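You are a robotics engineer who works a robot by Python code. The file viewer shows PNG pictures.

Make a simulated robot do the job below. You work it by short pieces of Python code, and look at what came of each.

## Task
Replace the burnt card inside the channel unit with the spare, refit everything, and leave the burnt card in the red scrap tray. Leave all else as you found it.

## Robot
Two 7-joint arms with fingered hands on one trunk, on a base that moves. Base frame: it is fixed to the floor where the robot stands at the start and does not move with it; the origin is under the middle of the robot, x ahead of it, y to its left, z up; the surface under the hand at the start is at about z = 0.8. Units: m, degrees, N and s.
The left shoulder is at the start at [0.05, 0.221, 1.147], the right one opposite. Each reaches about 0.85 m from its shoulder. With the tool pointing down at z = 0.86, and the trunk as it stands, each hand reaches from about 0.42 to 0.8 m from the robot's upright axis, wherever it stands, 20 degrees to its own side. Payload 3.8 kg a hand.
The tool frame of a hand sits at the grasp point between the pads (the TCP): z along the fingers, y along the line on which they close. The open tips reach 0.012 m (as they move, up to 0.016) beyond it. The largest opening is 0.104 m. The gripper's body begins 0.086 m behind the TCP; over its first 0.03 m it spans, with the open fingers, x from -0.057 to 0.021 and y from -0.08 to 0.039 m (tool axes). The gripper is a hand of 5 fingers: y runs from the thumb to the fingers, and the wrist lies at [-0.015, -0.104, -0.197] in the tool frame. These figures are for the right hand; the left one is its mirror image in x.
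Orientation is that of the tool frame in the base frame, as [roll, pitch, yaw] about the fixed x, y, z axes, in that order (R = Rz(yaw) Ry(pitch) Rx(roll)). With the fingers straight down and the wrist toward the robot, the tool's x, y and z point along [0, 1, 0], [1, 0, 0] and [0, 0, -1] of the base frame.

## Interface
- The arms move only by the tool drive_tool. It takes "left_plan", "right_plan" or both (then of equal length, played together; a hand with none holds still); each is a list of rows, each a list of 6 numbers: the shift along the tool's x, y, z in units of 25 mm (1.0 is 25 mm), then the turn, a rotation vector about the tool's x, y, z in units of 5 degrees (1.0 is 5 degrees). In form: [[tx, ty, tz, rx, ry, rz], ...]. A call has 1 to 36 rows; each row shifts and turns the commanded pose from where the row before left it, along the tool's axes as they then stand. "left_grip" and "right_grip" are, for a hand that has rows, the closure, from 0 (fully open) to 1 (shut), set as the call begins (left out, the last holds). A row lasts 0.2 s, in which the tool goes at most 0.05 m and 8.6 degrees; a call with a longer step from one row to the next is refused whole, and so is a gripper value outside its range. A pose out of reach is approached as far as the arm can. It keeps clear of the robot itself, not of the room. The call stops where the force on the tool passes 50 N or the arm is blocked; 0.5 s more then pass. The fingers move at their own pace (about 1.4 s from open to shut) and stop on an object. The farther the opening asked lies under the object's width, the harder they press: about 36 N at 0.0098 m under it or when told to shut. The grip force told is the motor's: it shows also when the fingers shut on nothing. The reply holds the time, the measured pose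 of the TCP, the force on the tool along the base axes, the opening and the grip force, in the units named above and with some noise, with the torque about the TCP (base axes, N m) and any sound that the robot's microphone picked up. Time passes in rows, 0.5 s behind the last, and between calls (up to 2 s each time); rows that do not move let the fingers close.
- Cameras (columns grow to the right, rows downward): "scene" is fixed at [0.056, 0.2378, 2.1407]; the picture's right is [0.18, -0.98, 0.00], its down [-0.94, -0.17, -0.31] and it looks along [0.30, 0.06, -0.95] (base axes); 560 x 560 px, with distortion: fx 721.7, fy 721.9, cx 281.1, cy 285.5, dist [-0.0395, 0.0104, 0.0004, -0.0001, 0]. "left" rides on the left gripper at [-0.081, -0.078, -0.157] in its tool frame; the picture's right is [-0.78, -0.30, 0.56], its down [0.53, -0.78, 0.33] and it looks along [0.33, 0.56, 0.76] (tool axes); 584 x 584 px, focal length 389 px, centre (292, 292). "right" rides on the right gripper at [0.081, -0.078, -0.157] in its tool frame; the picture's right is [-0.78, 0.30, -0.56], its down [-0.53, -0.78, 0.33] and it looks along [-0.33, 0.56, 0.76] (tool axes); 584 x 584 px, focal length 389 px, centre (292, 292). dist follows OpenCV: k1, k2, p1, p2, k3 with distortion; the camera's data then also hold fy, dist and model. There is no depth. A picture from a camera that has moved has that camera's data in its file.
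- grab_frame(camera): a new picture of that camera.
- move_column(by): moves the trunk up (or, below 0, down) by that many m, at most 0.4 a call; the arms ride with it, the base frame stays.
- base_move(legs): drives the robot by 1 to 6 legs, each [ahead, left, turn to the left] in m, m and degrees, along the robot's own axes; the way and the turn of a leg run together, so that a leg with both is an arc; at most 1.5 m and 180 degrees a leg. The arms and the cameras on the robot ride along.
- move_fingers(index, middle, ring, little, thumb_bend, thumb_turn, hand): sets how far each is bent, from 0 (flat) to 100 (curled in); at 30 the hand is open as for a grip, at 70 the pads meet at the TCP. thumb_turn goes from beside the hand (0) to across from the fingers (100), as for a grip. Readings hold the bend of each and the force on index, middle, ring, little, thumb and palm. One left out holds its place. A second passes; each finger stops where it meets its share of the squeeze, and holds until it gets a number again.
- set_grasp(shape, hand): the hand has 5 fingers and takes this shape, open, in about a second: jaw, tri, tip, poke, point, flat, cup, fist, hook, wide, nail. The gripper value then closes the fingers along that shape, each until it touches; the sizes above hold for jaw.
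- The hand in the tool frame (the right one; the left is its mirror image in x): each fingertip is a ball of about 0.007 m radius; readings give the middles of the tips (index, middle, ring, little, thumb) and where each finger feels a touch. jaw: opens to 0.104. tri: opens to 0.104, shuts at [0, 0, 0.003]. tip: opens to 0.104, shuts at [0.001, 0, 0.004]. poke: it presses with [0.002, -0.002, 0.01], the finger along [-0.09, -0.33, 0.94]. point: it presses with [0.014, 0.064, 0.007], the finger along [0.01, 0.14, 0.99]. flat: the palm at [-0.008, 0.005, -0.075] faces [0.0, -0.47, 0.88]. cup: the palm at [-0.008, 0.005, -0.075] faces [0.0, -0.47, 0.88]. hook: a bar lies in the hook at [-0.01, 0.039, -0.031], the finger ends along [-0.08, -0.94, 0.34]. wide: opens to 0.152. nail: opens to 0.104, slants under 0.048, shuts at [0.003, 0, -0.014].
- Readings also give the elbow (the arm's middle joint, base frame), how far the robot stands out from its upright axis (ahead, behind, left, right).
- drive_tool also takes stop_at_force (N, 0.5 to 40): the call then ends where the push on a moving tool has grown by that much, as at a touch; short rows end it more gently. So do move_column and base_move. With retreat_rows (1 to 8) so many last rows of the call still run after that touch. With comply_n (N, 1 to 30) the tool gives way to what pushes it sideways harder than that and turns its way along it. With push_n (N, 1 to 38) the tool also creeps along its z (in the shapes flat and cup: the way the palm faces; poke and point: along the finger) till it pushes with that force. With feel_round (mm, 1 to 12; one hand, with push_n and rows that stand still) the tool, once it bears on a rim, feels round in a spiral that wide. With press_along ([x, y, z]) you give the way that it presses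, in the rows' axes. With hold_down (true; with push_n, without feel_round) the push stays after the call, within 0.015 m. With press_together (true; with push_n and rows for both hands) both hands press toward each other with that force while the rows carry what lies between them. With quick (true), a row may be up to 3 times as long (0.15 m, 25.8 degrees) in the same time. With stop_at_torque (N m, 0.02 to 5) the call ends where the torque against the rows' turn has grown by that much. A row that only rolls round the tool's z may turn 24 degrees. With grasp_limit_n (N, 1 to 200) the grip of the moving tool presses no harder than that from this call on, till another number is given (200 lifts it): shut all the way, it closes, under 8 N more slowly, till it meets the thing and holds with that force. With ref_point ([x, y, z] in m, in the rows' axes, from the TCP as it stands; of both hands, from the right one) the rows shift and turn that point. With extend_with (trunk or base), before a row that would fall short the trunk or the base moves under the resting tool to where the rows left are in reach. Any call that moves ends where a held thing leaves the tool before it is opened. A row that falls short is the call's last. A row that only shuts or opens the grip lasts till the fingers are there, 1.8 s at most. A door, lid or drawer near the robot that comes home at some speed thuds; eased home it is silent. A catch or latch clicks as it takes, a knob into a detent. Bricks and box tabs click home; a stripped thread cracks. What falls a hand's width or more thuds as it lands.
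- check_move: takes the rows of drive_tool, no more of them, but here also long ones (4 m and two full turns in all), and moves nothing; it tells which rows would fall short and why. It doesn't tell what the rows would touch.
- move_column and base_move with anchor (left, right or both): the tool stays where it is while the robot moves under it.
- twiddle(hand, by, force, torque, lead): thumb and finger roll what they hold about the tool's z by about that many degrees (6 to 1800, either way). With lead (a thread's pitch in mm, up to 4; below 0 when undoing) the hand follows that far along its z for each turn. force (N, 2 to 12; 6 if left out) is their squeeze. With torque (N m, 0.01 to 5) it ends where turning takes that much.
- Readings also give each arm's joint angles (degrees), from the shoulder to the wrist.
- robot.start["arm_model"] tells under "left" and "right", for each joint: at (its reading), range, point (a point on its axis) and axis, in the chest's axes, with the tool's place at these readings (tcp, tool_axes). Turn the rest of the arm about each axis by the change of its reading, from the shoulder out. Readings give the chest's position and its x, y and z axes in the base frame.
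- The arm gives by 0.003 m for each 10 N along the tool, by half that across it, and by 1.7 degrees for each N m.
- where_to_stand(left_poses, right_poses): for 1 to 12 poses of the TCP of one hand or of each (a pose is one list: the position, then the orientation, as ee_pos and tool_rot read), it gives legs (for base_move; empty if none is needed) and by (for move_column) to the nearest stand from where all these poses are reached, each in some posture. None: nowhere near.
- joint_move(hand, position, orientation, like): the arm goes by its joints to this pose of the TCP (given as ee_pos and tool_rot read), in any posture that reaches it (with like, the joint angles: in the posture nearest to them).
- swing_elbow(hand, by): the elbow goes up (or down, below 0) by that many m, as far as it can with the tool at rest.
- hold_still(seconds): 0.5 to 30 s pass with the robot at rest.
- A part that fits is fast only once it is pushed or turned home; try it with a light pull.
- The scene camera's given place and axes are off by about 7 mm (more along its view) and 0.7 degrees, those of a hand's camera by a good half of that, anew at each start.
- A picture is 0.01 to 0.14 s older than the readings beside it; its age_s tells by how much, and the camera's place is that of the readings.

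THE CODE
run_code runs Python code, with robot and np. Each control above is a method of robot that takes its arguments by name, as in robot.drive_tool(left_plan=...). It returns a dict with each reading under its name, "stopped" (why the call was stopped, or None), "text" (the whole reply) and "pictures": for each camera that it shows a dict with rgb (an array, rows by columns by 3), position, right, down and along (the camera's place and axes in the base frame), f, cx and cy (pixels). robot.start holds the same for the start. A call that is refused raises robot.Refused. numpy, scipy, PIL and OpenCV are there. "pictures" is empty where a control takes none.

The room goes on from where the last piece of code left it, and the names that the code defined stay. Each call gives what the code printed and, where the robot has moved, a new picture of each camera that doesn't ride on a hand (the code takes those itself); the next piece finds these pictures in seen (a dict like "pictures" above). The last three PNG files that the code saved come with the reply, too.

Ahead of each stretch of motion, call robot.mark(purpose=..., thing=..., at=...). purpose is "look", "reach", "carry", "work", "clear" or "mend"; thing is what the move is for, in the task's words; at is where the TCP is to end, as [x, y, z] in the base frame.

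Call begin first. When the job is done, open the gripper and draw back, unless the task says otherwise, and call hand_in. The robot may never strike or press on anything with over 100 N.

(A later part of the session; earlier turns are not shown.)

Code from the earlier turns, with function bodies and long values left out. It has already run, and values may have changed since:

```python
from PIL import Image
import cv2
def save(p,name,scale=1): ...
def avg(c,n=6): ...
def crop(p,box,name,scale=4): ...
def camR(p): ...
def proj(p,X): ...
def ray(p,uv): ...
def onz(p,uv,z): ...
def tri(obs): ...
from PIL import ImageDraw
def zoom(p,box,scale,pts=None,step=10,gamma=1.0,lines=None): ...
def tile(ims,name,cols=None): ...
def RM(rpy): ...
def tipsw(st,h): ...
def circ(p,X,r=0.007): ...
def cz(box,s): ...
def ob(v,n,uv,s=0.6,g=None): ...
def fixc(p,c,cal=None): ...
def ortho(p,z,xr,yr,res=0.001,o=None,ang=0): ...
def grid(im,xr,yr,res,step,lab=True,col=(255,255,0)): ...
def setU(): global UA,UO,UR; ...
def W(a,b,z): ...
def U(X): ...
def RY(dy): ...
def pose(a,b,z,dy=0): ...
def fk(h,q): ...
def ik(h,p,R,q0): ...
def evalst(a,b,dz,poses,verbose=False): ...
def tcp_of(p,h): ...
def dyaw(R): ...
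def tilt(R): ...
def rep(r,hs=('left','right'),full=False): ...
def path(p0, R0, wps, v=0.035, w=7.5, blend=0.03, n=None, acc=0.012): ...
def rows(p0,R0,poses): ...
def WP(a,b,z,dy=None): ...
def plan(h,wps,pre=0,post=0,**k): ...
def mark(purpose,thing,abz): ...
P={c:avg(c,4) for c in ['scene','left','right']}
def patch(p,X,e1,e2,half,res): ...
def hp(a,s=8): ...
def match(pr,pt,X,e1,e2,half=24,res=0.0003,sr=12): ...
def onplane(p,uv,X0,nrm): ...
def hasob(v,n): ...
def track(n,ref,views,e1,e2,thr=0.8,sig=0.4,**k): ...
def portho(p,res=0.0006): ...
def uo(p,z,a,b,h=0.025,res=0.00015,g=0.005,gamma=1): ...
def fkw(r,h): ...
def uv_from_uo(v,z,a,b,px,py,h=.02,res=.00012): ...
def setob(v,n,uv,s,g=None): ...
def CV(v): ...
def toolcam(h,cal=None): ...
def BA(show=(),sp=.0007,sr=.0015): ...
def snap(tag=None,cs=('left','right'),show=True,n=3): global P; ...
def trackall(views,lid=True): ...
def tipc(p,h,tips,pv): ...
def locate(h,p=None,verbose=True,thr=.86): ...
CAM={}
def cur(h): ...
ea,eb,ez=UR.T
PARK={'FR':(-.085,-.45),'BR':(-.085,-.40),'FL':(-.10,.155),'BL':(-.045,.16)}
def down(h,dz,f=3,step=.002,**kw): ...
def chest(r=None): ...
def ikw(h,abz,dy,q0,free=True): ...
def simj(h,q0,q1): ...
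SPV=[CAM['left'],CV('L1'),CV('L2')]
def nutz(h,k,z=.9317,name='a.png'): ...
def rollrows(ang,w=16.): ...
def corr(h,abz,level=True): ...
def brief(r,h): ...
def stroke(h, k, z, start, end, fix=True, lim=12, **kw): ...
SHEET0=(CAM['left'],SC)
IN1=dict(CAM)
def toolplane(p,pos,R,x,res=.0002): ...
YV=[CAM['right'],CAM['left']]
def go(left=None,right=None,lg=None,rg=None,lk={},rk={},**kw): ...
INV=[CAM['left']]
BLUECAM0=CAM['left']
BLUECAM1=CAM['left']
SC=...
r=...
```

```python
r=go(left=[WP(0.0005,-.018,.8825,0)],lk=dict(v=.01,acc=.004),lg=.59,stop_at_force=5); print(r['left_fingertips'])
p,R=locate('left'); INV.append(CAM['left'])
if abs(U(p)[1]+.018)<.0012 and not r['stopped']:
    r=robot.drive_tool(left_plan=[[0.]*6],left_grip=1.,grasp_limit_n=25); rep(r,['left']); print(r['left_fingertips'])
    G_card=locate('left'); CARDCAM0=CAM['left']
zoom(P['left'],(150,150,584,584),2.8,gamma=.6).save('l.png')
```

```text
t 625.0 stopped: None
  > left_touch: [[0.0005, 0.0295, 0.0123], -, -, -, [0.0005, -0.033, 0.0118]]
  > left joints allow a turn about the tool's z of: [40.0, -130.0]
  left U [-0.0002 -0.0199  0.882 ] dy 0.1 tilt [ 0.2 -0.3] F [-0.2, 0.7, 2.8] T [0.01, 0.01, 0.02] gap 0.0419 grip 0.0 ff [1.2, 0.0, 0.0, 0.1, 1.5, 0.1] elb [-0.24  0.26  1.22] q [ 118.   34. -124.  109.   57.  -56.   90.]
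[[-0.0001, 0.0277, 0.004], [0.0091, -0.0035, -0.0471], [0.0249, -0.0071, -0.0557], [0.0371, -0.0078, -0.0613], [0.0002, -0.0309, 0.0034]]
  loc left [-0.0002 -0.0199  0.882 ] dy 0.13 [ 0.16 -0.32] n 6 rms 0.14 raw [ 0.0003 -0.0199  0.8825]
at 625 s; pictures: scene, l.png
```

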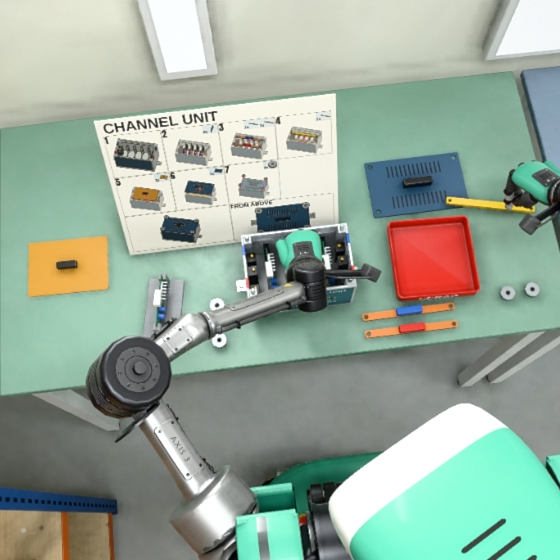

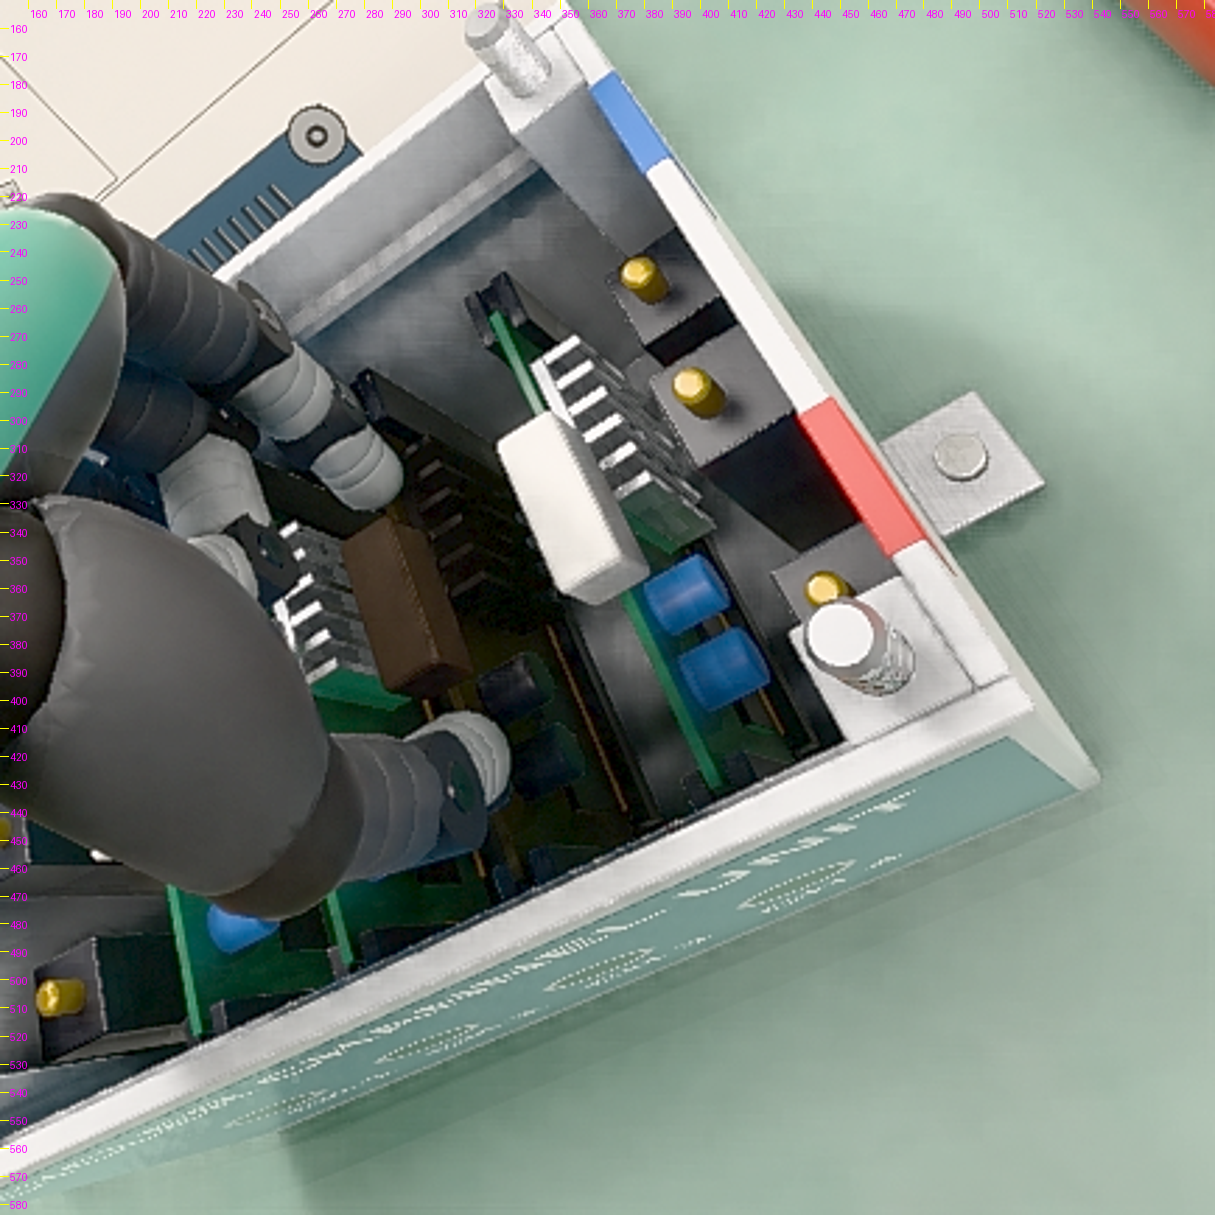

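```python
r=robot.drive_tool(left_plan=[corr('left',(0.0005,-.018,.884)),[0.]*6,[0.]*6],left_grip=1.,grasp_limit_n=25); rep(r,['left']); print(r['left_fingertips'])
G_card=locate('left'); CARDCAM0=CAM['left']
mark('work','burnt card: pull out of its slot',(0,-.018,.965))
r=robot.drive_tool(left_plan=[[0,0,-.002/.025,0,0,0]]*9,stop_at_force=30); rep(r,['left']); print(r['left_fingertips'])
locate('left'); CARDCAM1=CAM['left']
tile([zoom(CARDCAM0,(230,250,450,500),4,gamma=.5),zoom(CARDCAM1,(230,250,450,500),4,gamma=.5)],'a.png')
```

```text
t 626.0 stopped: None
  > left_mean force: [0.52, 0.05, 1.09]
  > left_touch: [[-0.0002, 0.0158, 0.0043], -, -, -, [-0.0004, -0.015, 0.0035]]
  > right_mean force: [0.02, -0.28, -0.06]
  > left joints allow a turn about the tool's z of: [40.0, -130.0]
  left U [ 0.0008 -0.0175  0.8826] dy 0.0 tilt [-0.1  0.3] F [1.1, 1.3, 0.1] T [0.02, -0.04, 0.01] gap 0.0241 grip 24.8 ff [5.7, 0.0, 0.1, 0.0, 4.0, 0.1] elb [-0.24  0.26  1.22] q [ 118.   33. -124.  108.   58.  -56.   89.]
[[0.0, 0.0191, 0.0037], [0.0091, -0.0035, -0.0471], [0.0249, -0.0071, -0.0557], [0.0354, -0.0076, -0.0627], [-0.0001, -0.0209, 0.0028]]
  loc left [ 0.0008 -0.0175  0.8826] dy 0.03 [-0.07  0.27] n 3 rms 0.17 raw [ 0.0018 -0.0174  0.8827]
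t 628.2 stopped: None
  > left_touch: [[-0.0008, 0.0152, 0.0038], -, -, -, [-0.0013, -0.0153, 0.0033]]
  > left joints allow a turn about the tool's z of: [40.0, -130.0]
  > heard: pop
  left U [-0.0001 -0.0177  0.9009] dy 0.1 tilt [-0.2  0.3] F [-1.0, 0.8, -1.5] T [0.0, -0.04, 0.01] gap 0.0213 grip 25.4 ff [23.9, 0.1, 0.0, 0.0, 23.9, 0.0] elb [-0.25  0.26  1.23] q [ 120.   34. -123.  109.   61.  -58.   87.]
[[-0.0012, 0.0181, 0.0035], [0.0087, -0.0015, -0.0584], [0.0246, -0.0055, -0.0662], [0.0371, -0.0055, -0.0718], [-0.0006, -0.0196, 0.0025]]
  loc left [-0.0001 -0.0177  0.9009] dy 0.11 [-0.16  0.33] n 6 rms 0.12 raw [ 0.0022 -0.0203  0.9021]
at 628 s; pictures: scene, a.png
```

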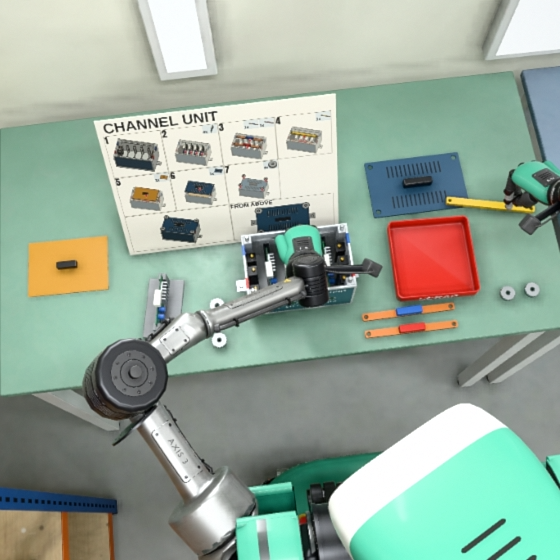

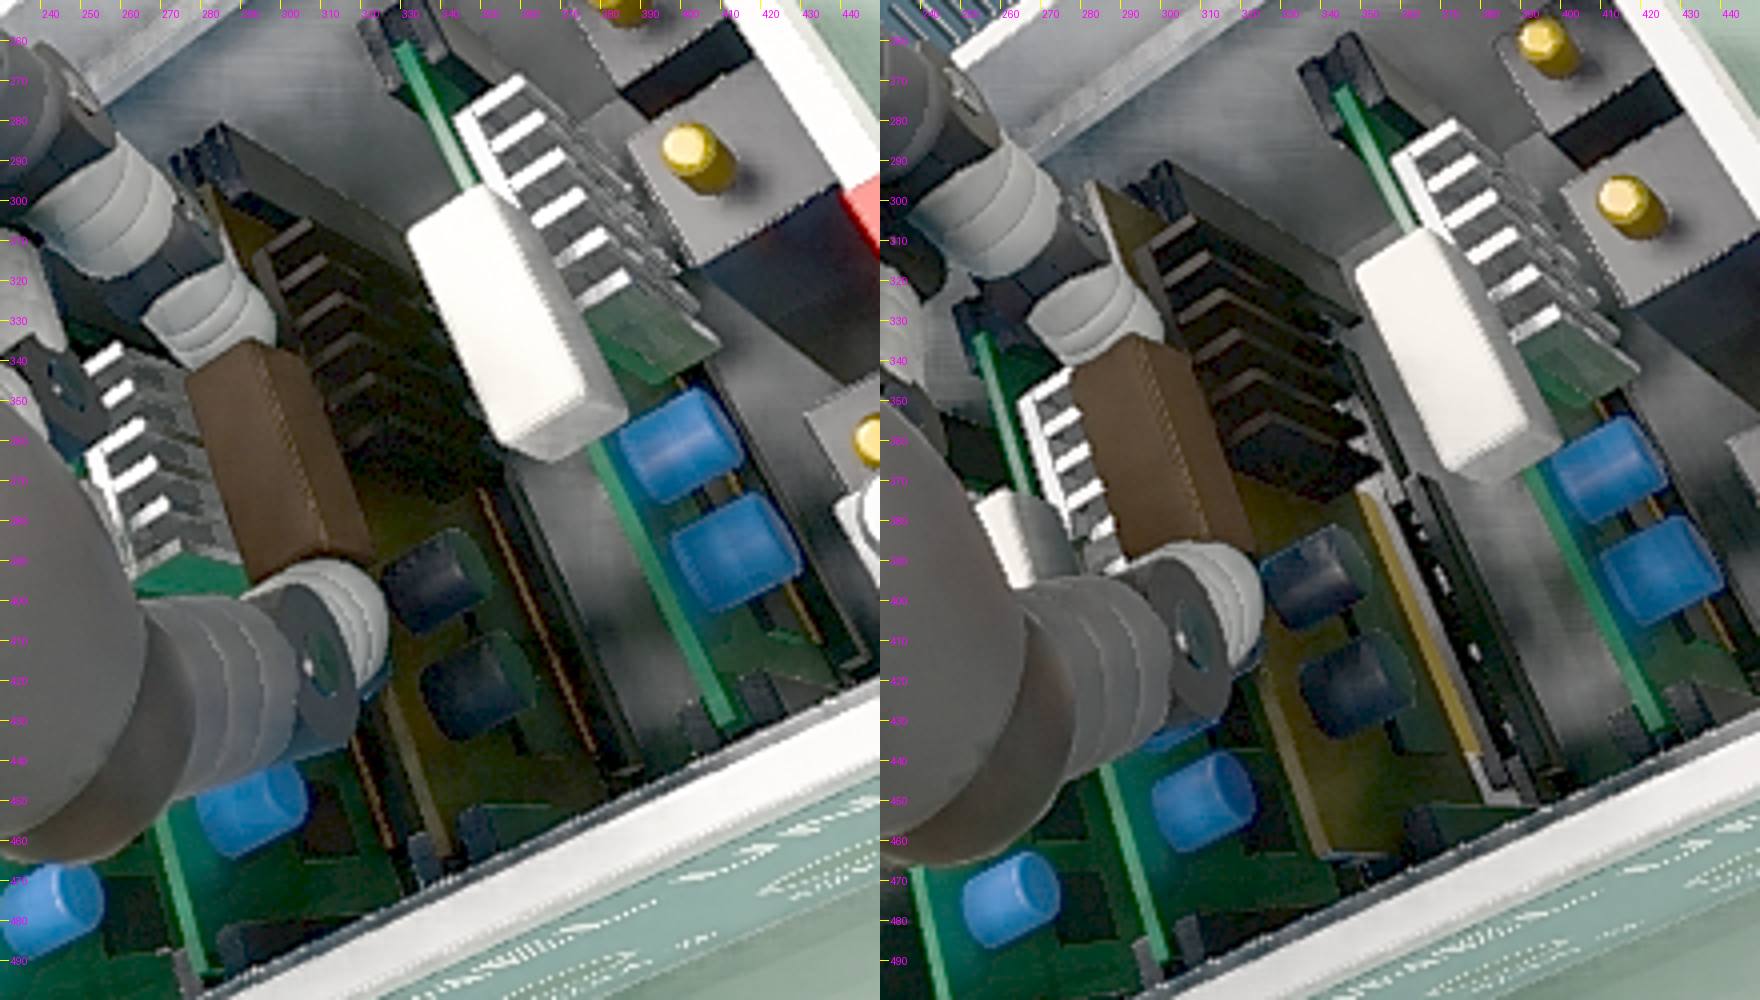

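```python
r=robot.drive_tool(left_plan=[[0,0,-s/.025,0,0,0] for s in [.004,.007]+[.009]*6+[.006,.003]],stop_at_force=8); rep(r,['left'])
p,R=locate('left'); CARDCAM2=CAM['left']; G_card2=(p,R)
zoom(CARDCAM2,(230,250,470,520),5,gamma=.45).save('a.png')
def vplane(p,o,e1,e2,r1,r2,res=.00012,g=.005,gamma=.6):
    s=np.arange(r1[0],r1[1],res); t=np.arange(r2[1],r2[0],-res); G=o+s[None,:,None]*e1+t[:,None,None]*e2
    uv=proj(p,G.reshape(-1,3)).reshape(G.shape[:2]+(2,)).astype(np.float32)-.5
    im=Image.fromarray(cv2.remap((255*(p['rgb']/255.)**gamma).astype(np.uint8),uv[...,0],uv[...,1],cv2.INTER_CUBIC)); d=ImageDraw.Draw(im)
    for x in np.arange(np.ceil(r1[0]/g)*g,r1[1],g):
        u=(x-r1[0])/res+.5; d.text((u-8,2),'%d'%round(x*1000),fill=(255,0,255))
        for y in np.arange(np.ceil(r2[0]/g)*g,r2[1],g):
            v=(r2[1]-y)/res+.5; d.line([(u-2,v),(u+2,v)],fill=(255,255,0));d.line([(u,v-2),(u,v+2)],fill=(255,255,0)); d.text((2,v-5),'%d'%round(y*1000),fill=(255,0,255))
    return im
vplane(CARDCAM2,W(0,-.019,U(p)[2]),ea,ez,(-.06,.06),(-.09,.01),gamma=.45).save('b.png')
```

```text
t 631.6 stopped: None
  > left_touch: [[-0.0007, 0.0152, 0.0039], -, -, -, [-0.0001, -0.0145, 0.0031]]
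  > left joints allow a turn about the tool's z of: [170.0, -140.0]
  left U [ 0.0004 -0.0165  0.9747] dy 0.1 tilt [-0.2  0.2] F [0.4, 1.2, -1.3] T [-0.01, -0.02, 0.01] gap 0.0213 grip 25.1 ff [24.0, 0.0, 0.0, 0.0, 23.9, 0.1] elb [-0.27  0.27  1.26] q [ 128.   37. -118.  110.   72.  -62.   79.]
  loc left [ 0.0004 -0.0165  0.9747] dy 0.07 [-0.18  0.24] n 11 rms 0.12 raw [ 0.0002 -0.017   0.9744]
at 632 s; pictures: scene, a.png, b.png
```

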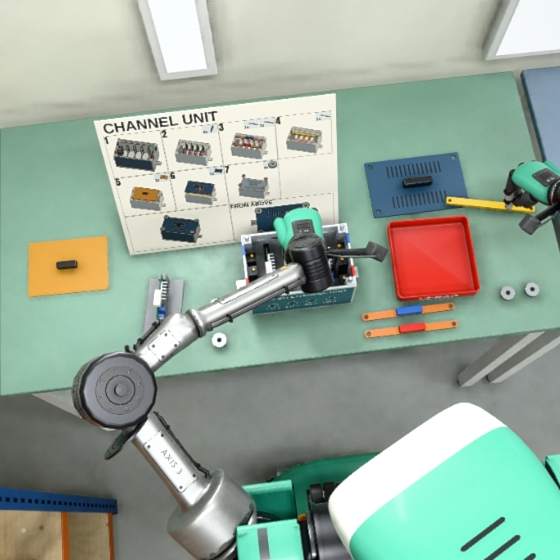

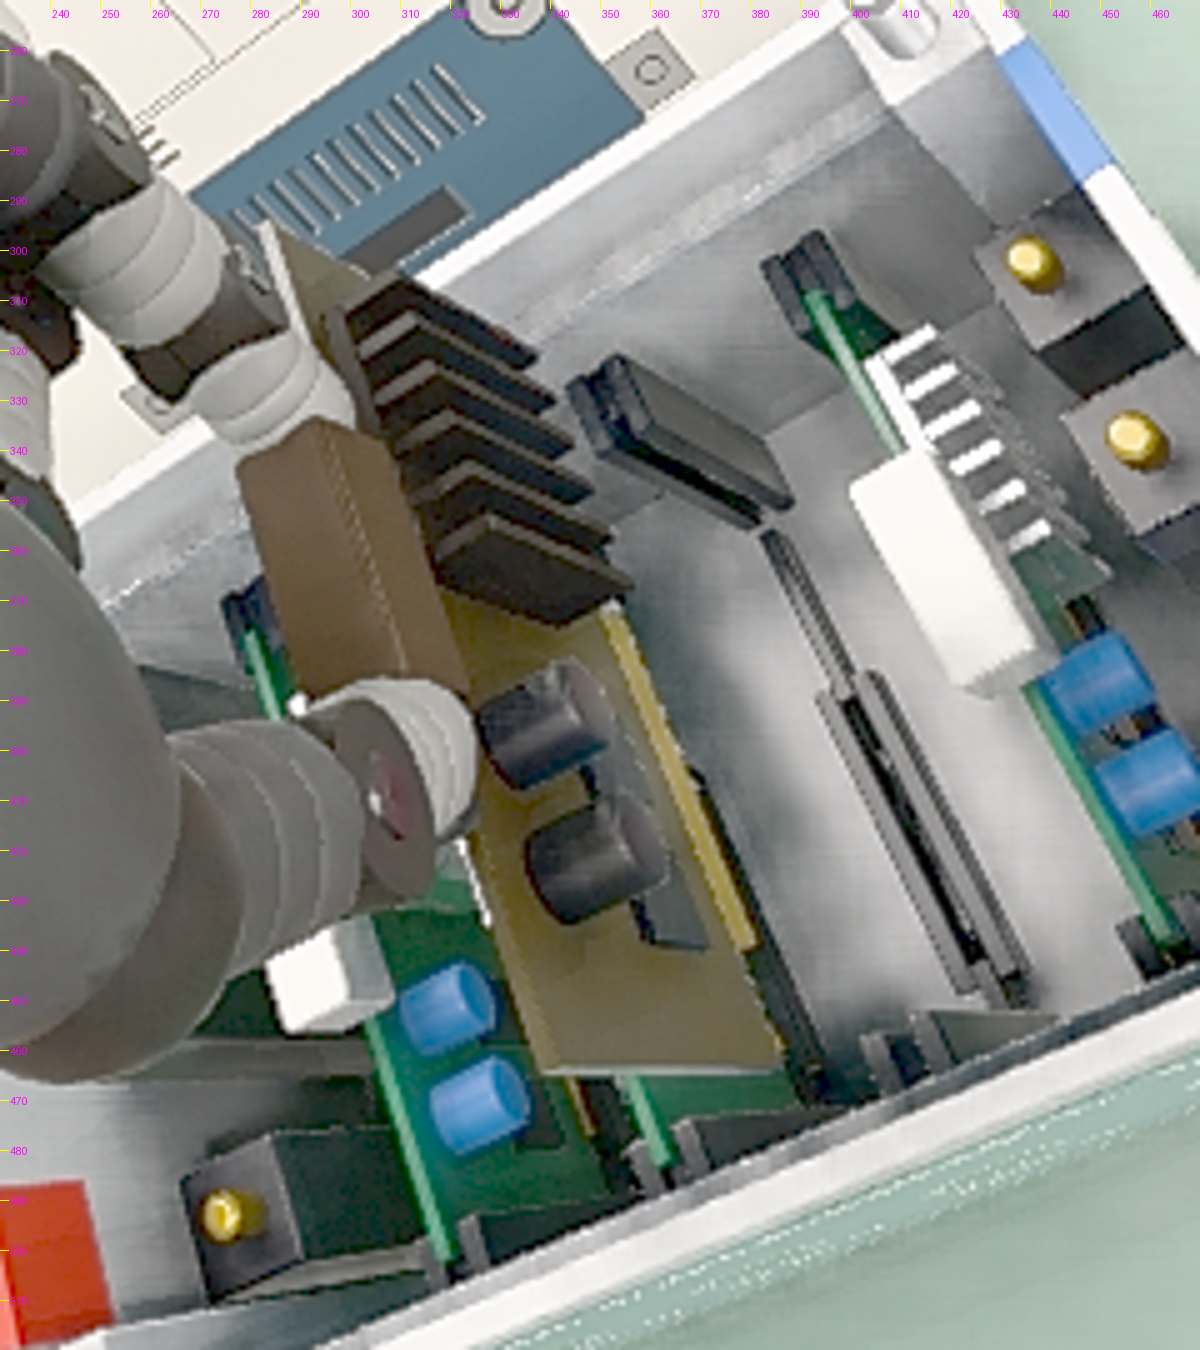

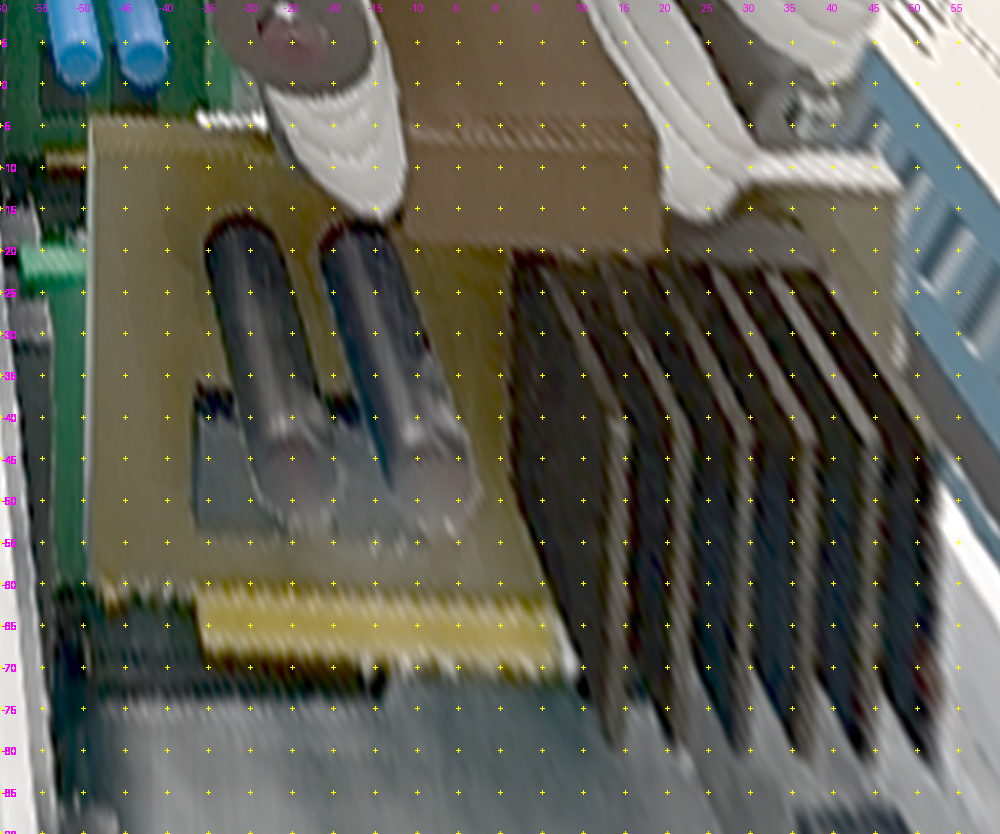

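```python
DT=-50; xt=np.array([-np.sin(np.radians(DT)),np.cos(np.radians(DT))]); e0=np.array([.003,-.262])-.036*xt; print(e0,e0+.069*xt)
mark('carry','burnt card to the red scrap tray',(*(e0+.069*xt),.817))
print(robot.check_move(left_plan=plan('left',[WP(0,-.017,1.02,0),WP(*e0,1.0,DT),WP(*e0,.88,DT),WP(*(e0+.069*xt),.817,DT)]))['text'][:200])
r=go(left=[WP(0,-.017,1.025,0),WP(e0[0],e0[1]+.02,1.0,DT+3),WP(*e0,.94,DT),WP(*e0,.886,DT)],lk=dict(blend=[.02,.04,.02],v=.035,acc=.009))
r=down('left',.016,2.0,grasp_limit_n=9)
locate('left'); save(P['left'],'l.png',1.7)
```

```text
[-0.0246 -0.2851] [ 0.0283 -0.2408]
every row is in reach
left fingertips at the last pose, as now bent (base frame): [[0.612, 0.068, 0.815], [0.601, 0.088, 0.878], [0.607, 0.103, 0.884], [0.614, 0.113, 0.89], [0.581, 0.09, 0.816]]
t 635.3 stopped: None
  > left_touch: [[-0.0006, 0.0151, 0.0045], -, -, -, [-0.001, -0.0152, 0.0032]]
  > left joints allow a turn about the tool's z of: [60.0, -80.0]
  left U [-0.0254 -0.2848  0.8869] dy -50.3 tilt [0.2 0.2] F [1.0, 0.2, -0.6] T [0.02, -0.02, -0.03] gap 0.0213 grip 25.2 ff [23.7, 0.0, 0.1, 0.1, 23.8, 0.0] elb [-0.2   0.1   1.18] q [ 107.    1. -111.   78.   82.  -39.   36.]
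t 637.4 stopped: stopped in row 8 (left hand): the force on the tool changed by as much as was asked; the commanded pose now lies on the row's line, as far along as the tool got
  > left_touch: [[0.0003, 0.0137, 0.0039], -, -, -, [0.0, -0.0161, 0.0035]]
  > left joints allow a turn about the tool's z of: [60.0, -80.0]
  > stopped in row 8 (left hand): the force on the tool changed by as much as was asked; the commanded pose now lies on the row's line, as far along as the tool got
  left U [-0.0241 -0.286   0.8763] dy -50.4 tilt [0.2 0.1] F [0.8, 0.2, -0.3] T [-0.02, 0.01, -0.01] gap 0.0234 grip 8.4 ff [9.3, 0.0, 0.0, 0.0, 9.4, 0.1] elb [-0.2   0.1   1.17] q [ 106.    0. -111.   77.   80.  -39.   36.]
  loc left [-0.0241 -0.286   0.8763] dy -50.37 [0.24 0.12] n 0 rms 0.00 raw [-0.0241 -0.286   0.8763]
at 637 s; pictures: scene, l.png
```

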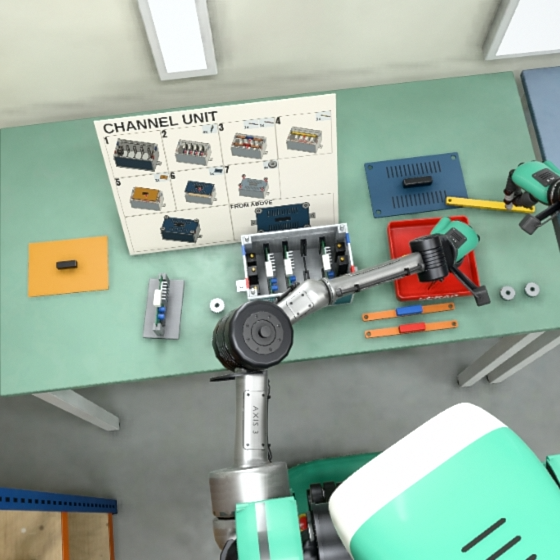

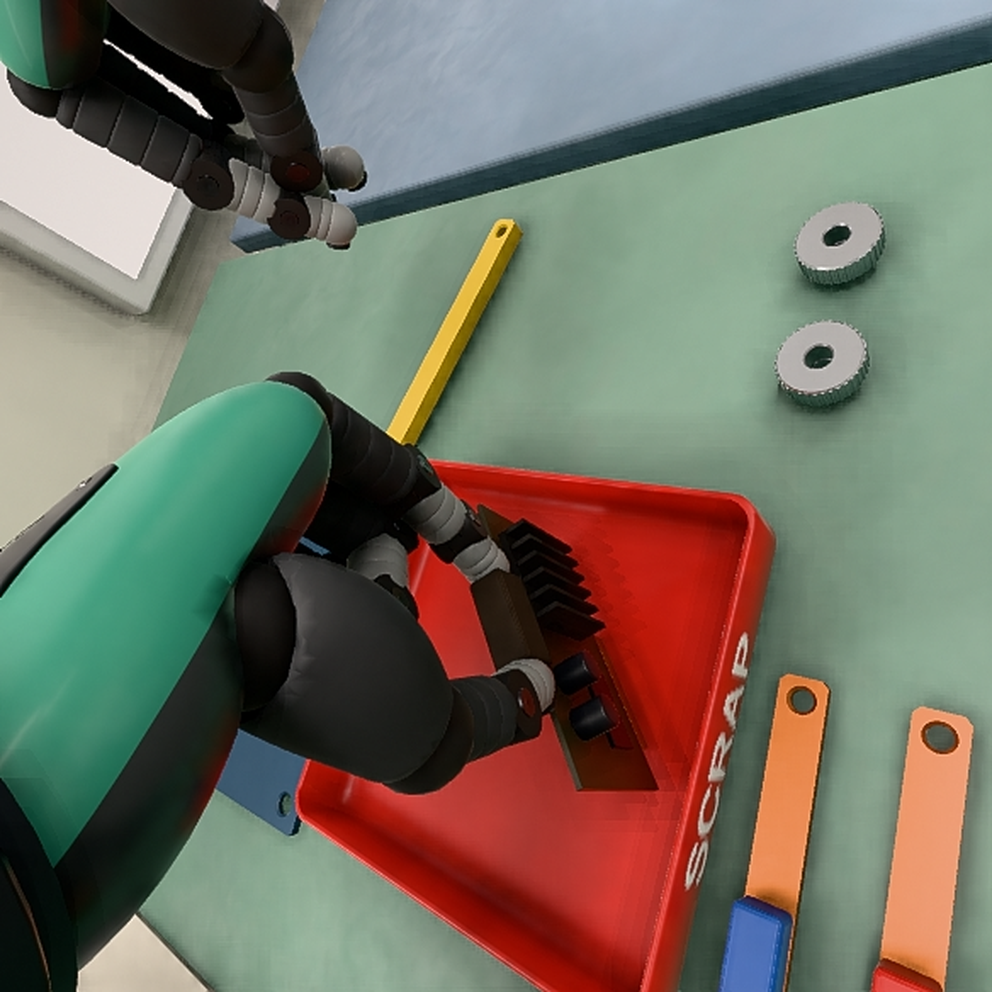

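```python
YV.append(CAM['left'])
th=np.radians(np.linspace(0,81,19)); xs=.069*np.sin(th); zs=.069*(1-np.cos(th))+.001*(th>0)
r=robot.drive_tool(left_plan=[[dx/.025,0,dz/.025,0,0,0] for dx,dz in zip(np.diff(xs),np.diff(zs))],stop_at_force=10); rep(r,['left'])
locate('left'); save(P['left'],'l.png',1.7)
```

```text
t 641.7 stopped: None
  > left_touch: [[-0.0005, 0.0141, 0.0039], -, -, -, [-0.0007, -0.0168, 0.0027]]
  > left joints allow a turn about the tool's z of: [0.0, -80.0]
  left U [ 0.0267 -0.2431  0.8172] dy -50.4 tilt [ 0.1 -0.2] F [-0.1, 0.2, 0.5] T [-0.09, 0.02, -0.01] gap 0.023 grip 8.9 ff [9.1, 0.0, 0.0, 0.0, 9.1, 0.1] elb [-0.2   0.1   1.13] q [  97.    3. -112.   66.   85.  -33.   20.]
  loc left [ 0.0267 -0.2431  0.8172] dy -50.41 [ 0.1  -0.17] n 0 rms 0.00 raw [ 0.0267 -0.2431  0.8172]
at 642 s; pictures: scene, l.png
```

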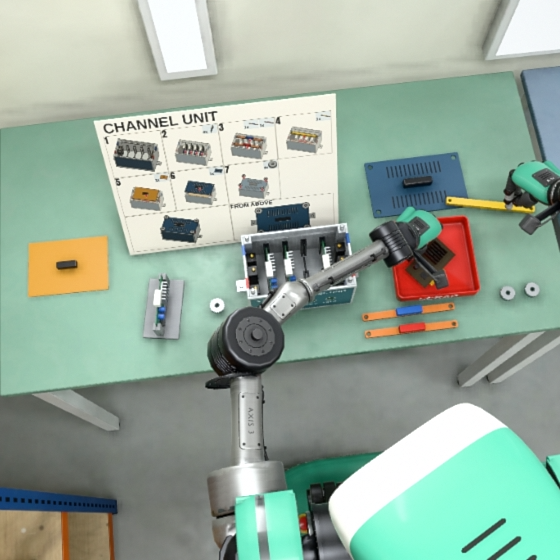

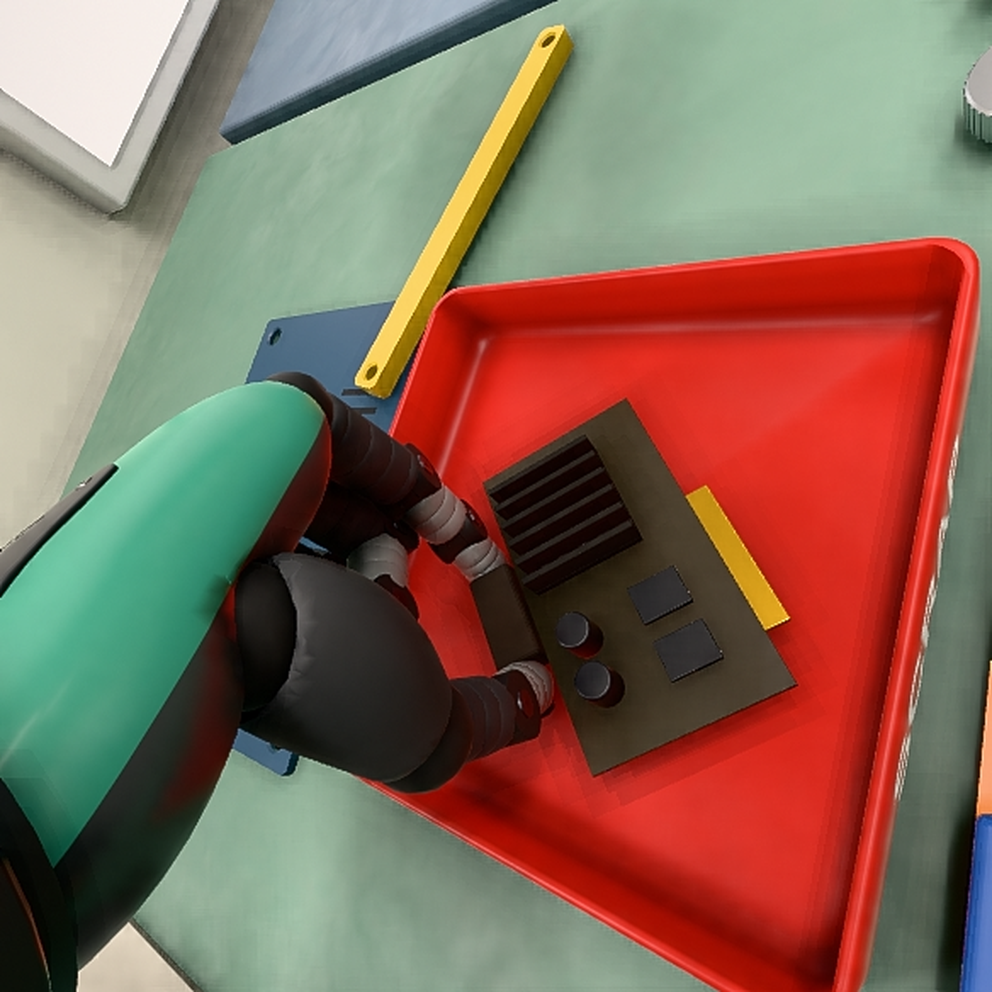

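```python
YV.append(CAM['left'])
vs=[SPV[0],SPV[1],SPV[3],SHEET0[0],IN1['left'],SC]
tile([uo(c,.885,-.026,.262,h=(.065,.035),res=.00014,g=.005,gamma=1.0) for c in vs[:3]],'a.png',3)
tile([uo(c,.885,-.026,.262,h=(.065,.035),res=.00014,g=.005,gamma=1.0) for c in vs[3:]],'b.png',3)
```

```text
at 642 s; pictures: a.png, b.png
```

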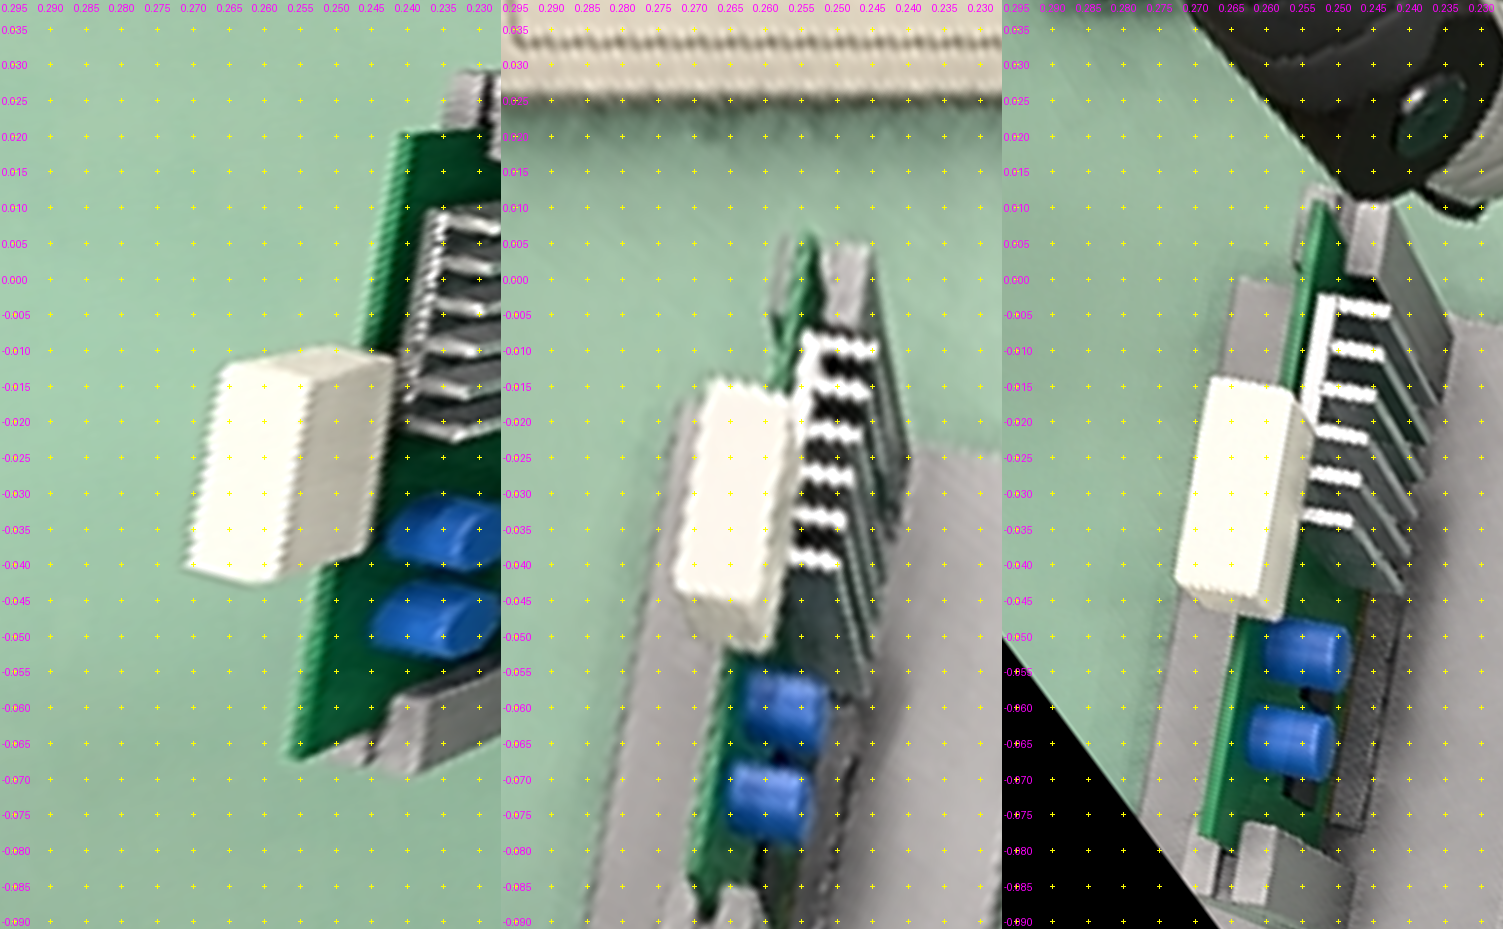

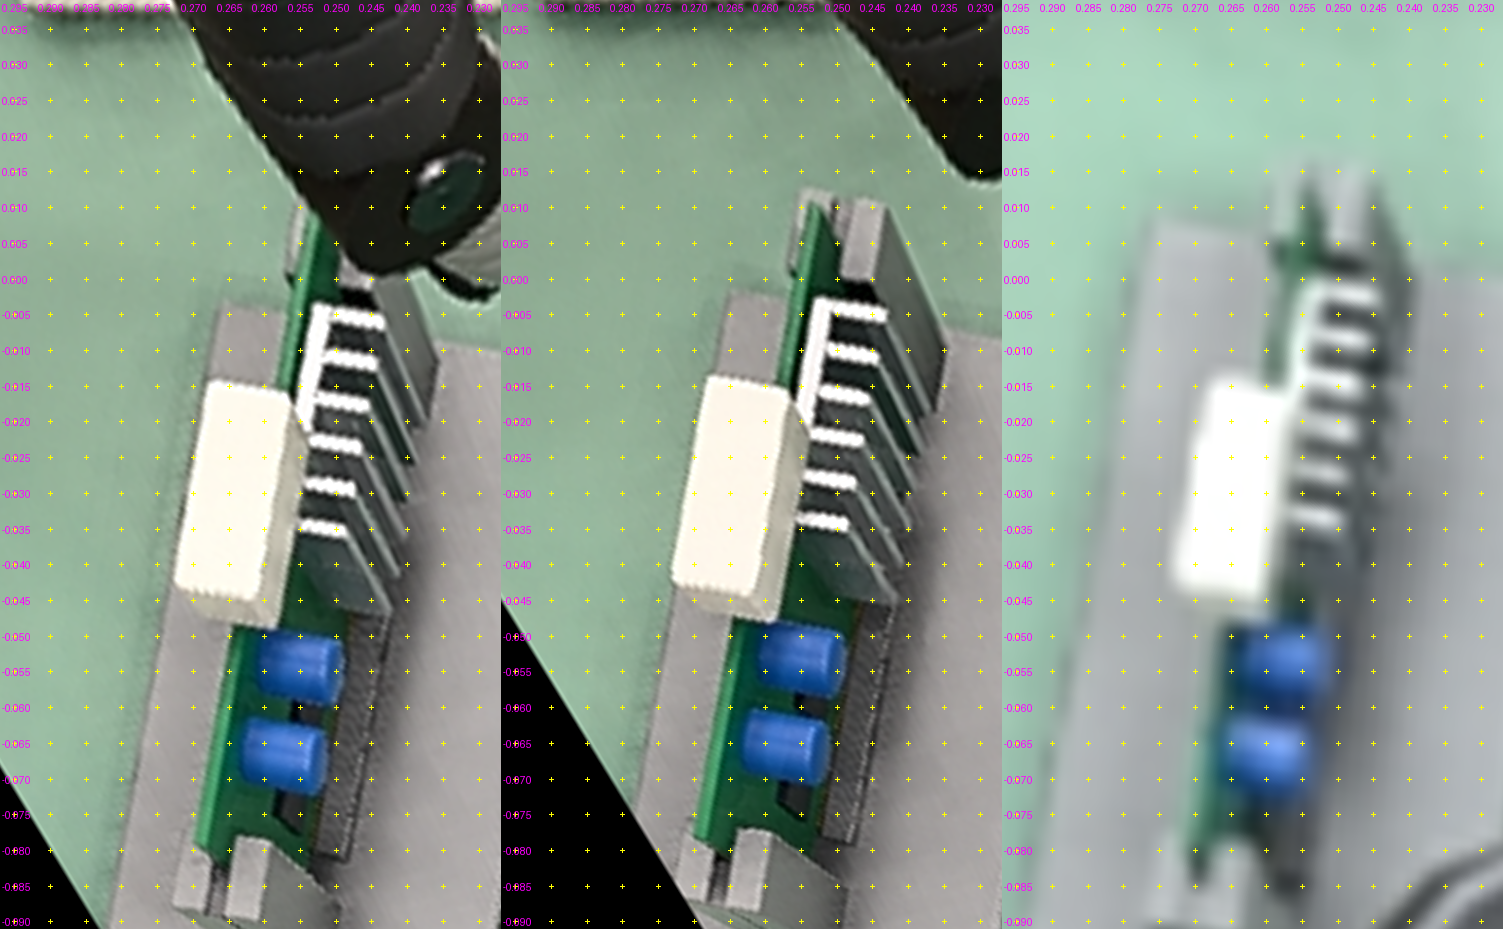

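```python
mark('reach','spare card in its holder',(-.029,.2643,.883))
r=go(left=[WP(.0267,-.243,.90,-50),WP(0,-.16,.98,-40),WP(-.029,.25,.985,-11),WP(-.029,.2643,.925,-10)],lk=dict(pre=2,post=2,blend=[.03,.05,.035],v=.04),lg=.57)
locate('left'); SPV.append(CAM['left'])
save(P['left'],'l.png',1.7)
tile([uo(CAM['left'],z,-.029,.262,h=(.065,.035),res=.00014,g=.005,gamma=1.0) for z in (.885,.883,.869)],'a.png',3)
P['scene']=avg('scene',8); SC=fixc(P['scene'],'scene'); zoom(P['scene'],(235,190,560,350),4,gamma=.6).save('b.png')
```

```text
t 648.0 stopped: None
  > left_mean force: [-0.15, 0.26, -0.16]
  > right_mean force: [-0.1, -0.12, 0.21]
  > left joints allow a turn about the tool's z of: [170.0, -160.0]
  left U [-0.03    0.2644  0.9262] dy -10.0 tilt [0.1 0.2] F [0.0, -0.3, 0.2] T [0.01, 0.0, 0.0] gap 0.0419 grip 0.0 ff [0.0, 0.0, 0.0, 0.0, 0.0, 0.0] elb [-0.44  0.41  1.16] q [ 118.   85. -115.  110.   78.  -49.   20.]
  loc left [-0.03    0.2644  0.9262] dy -9.98 [0.1 0.2] n 6 rms 0.15 raw [-0.0282  0.2639  0.9268]
at 648 s; pictures: scene, l.png, a.png, b.png
```

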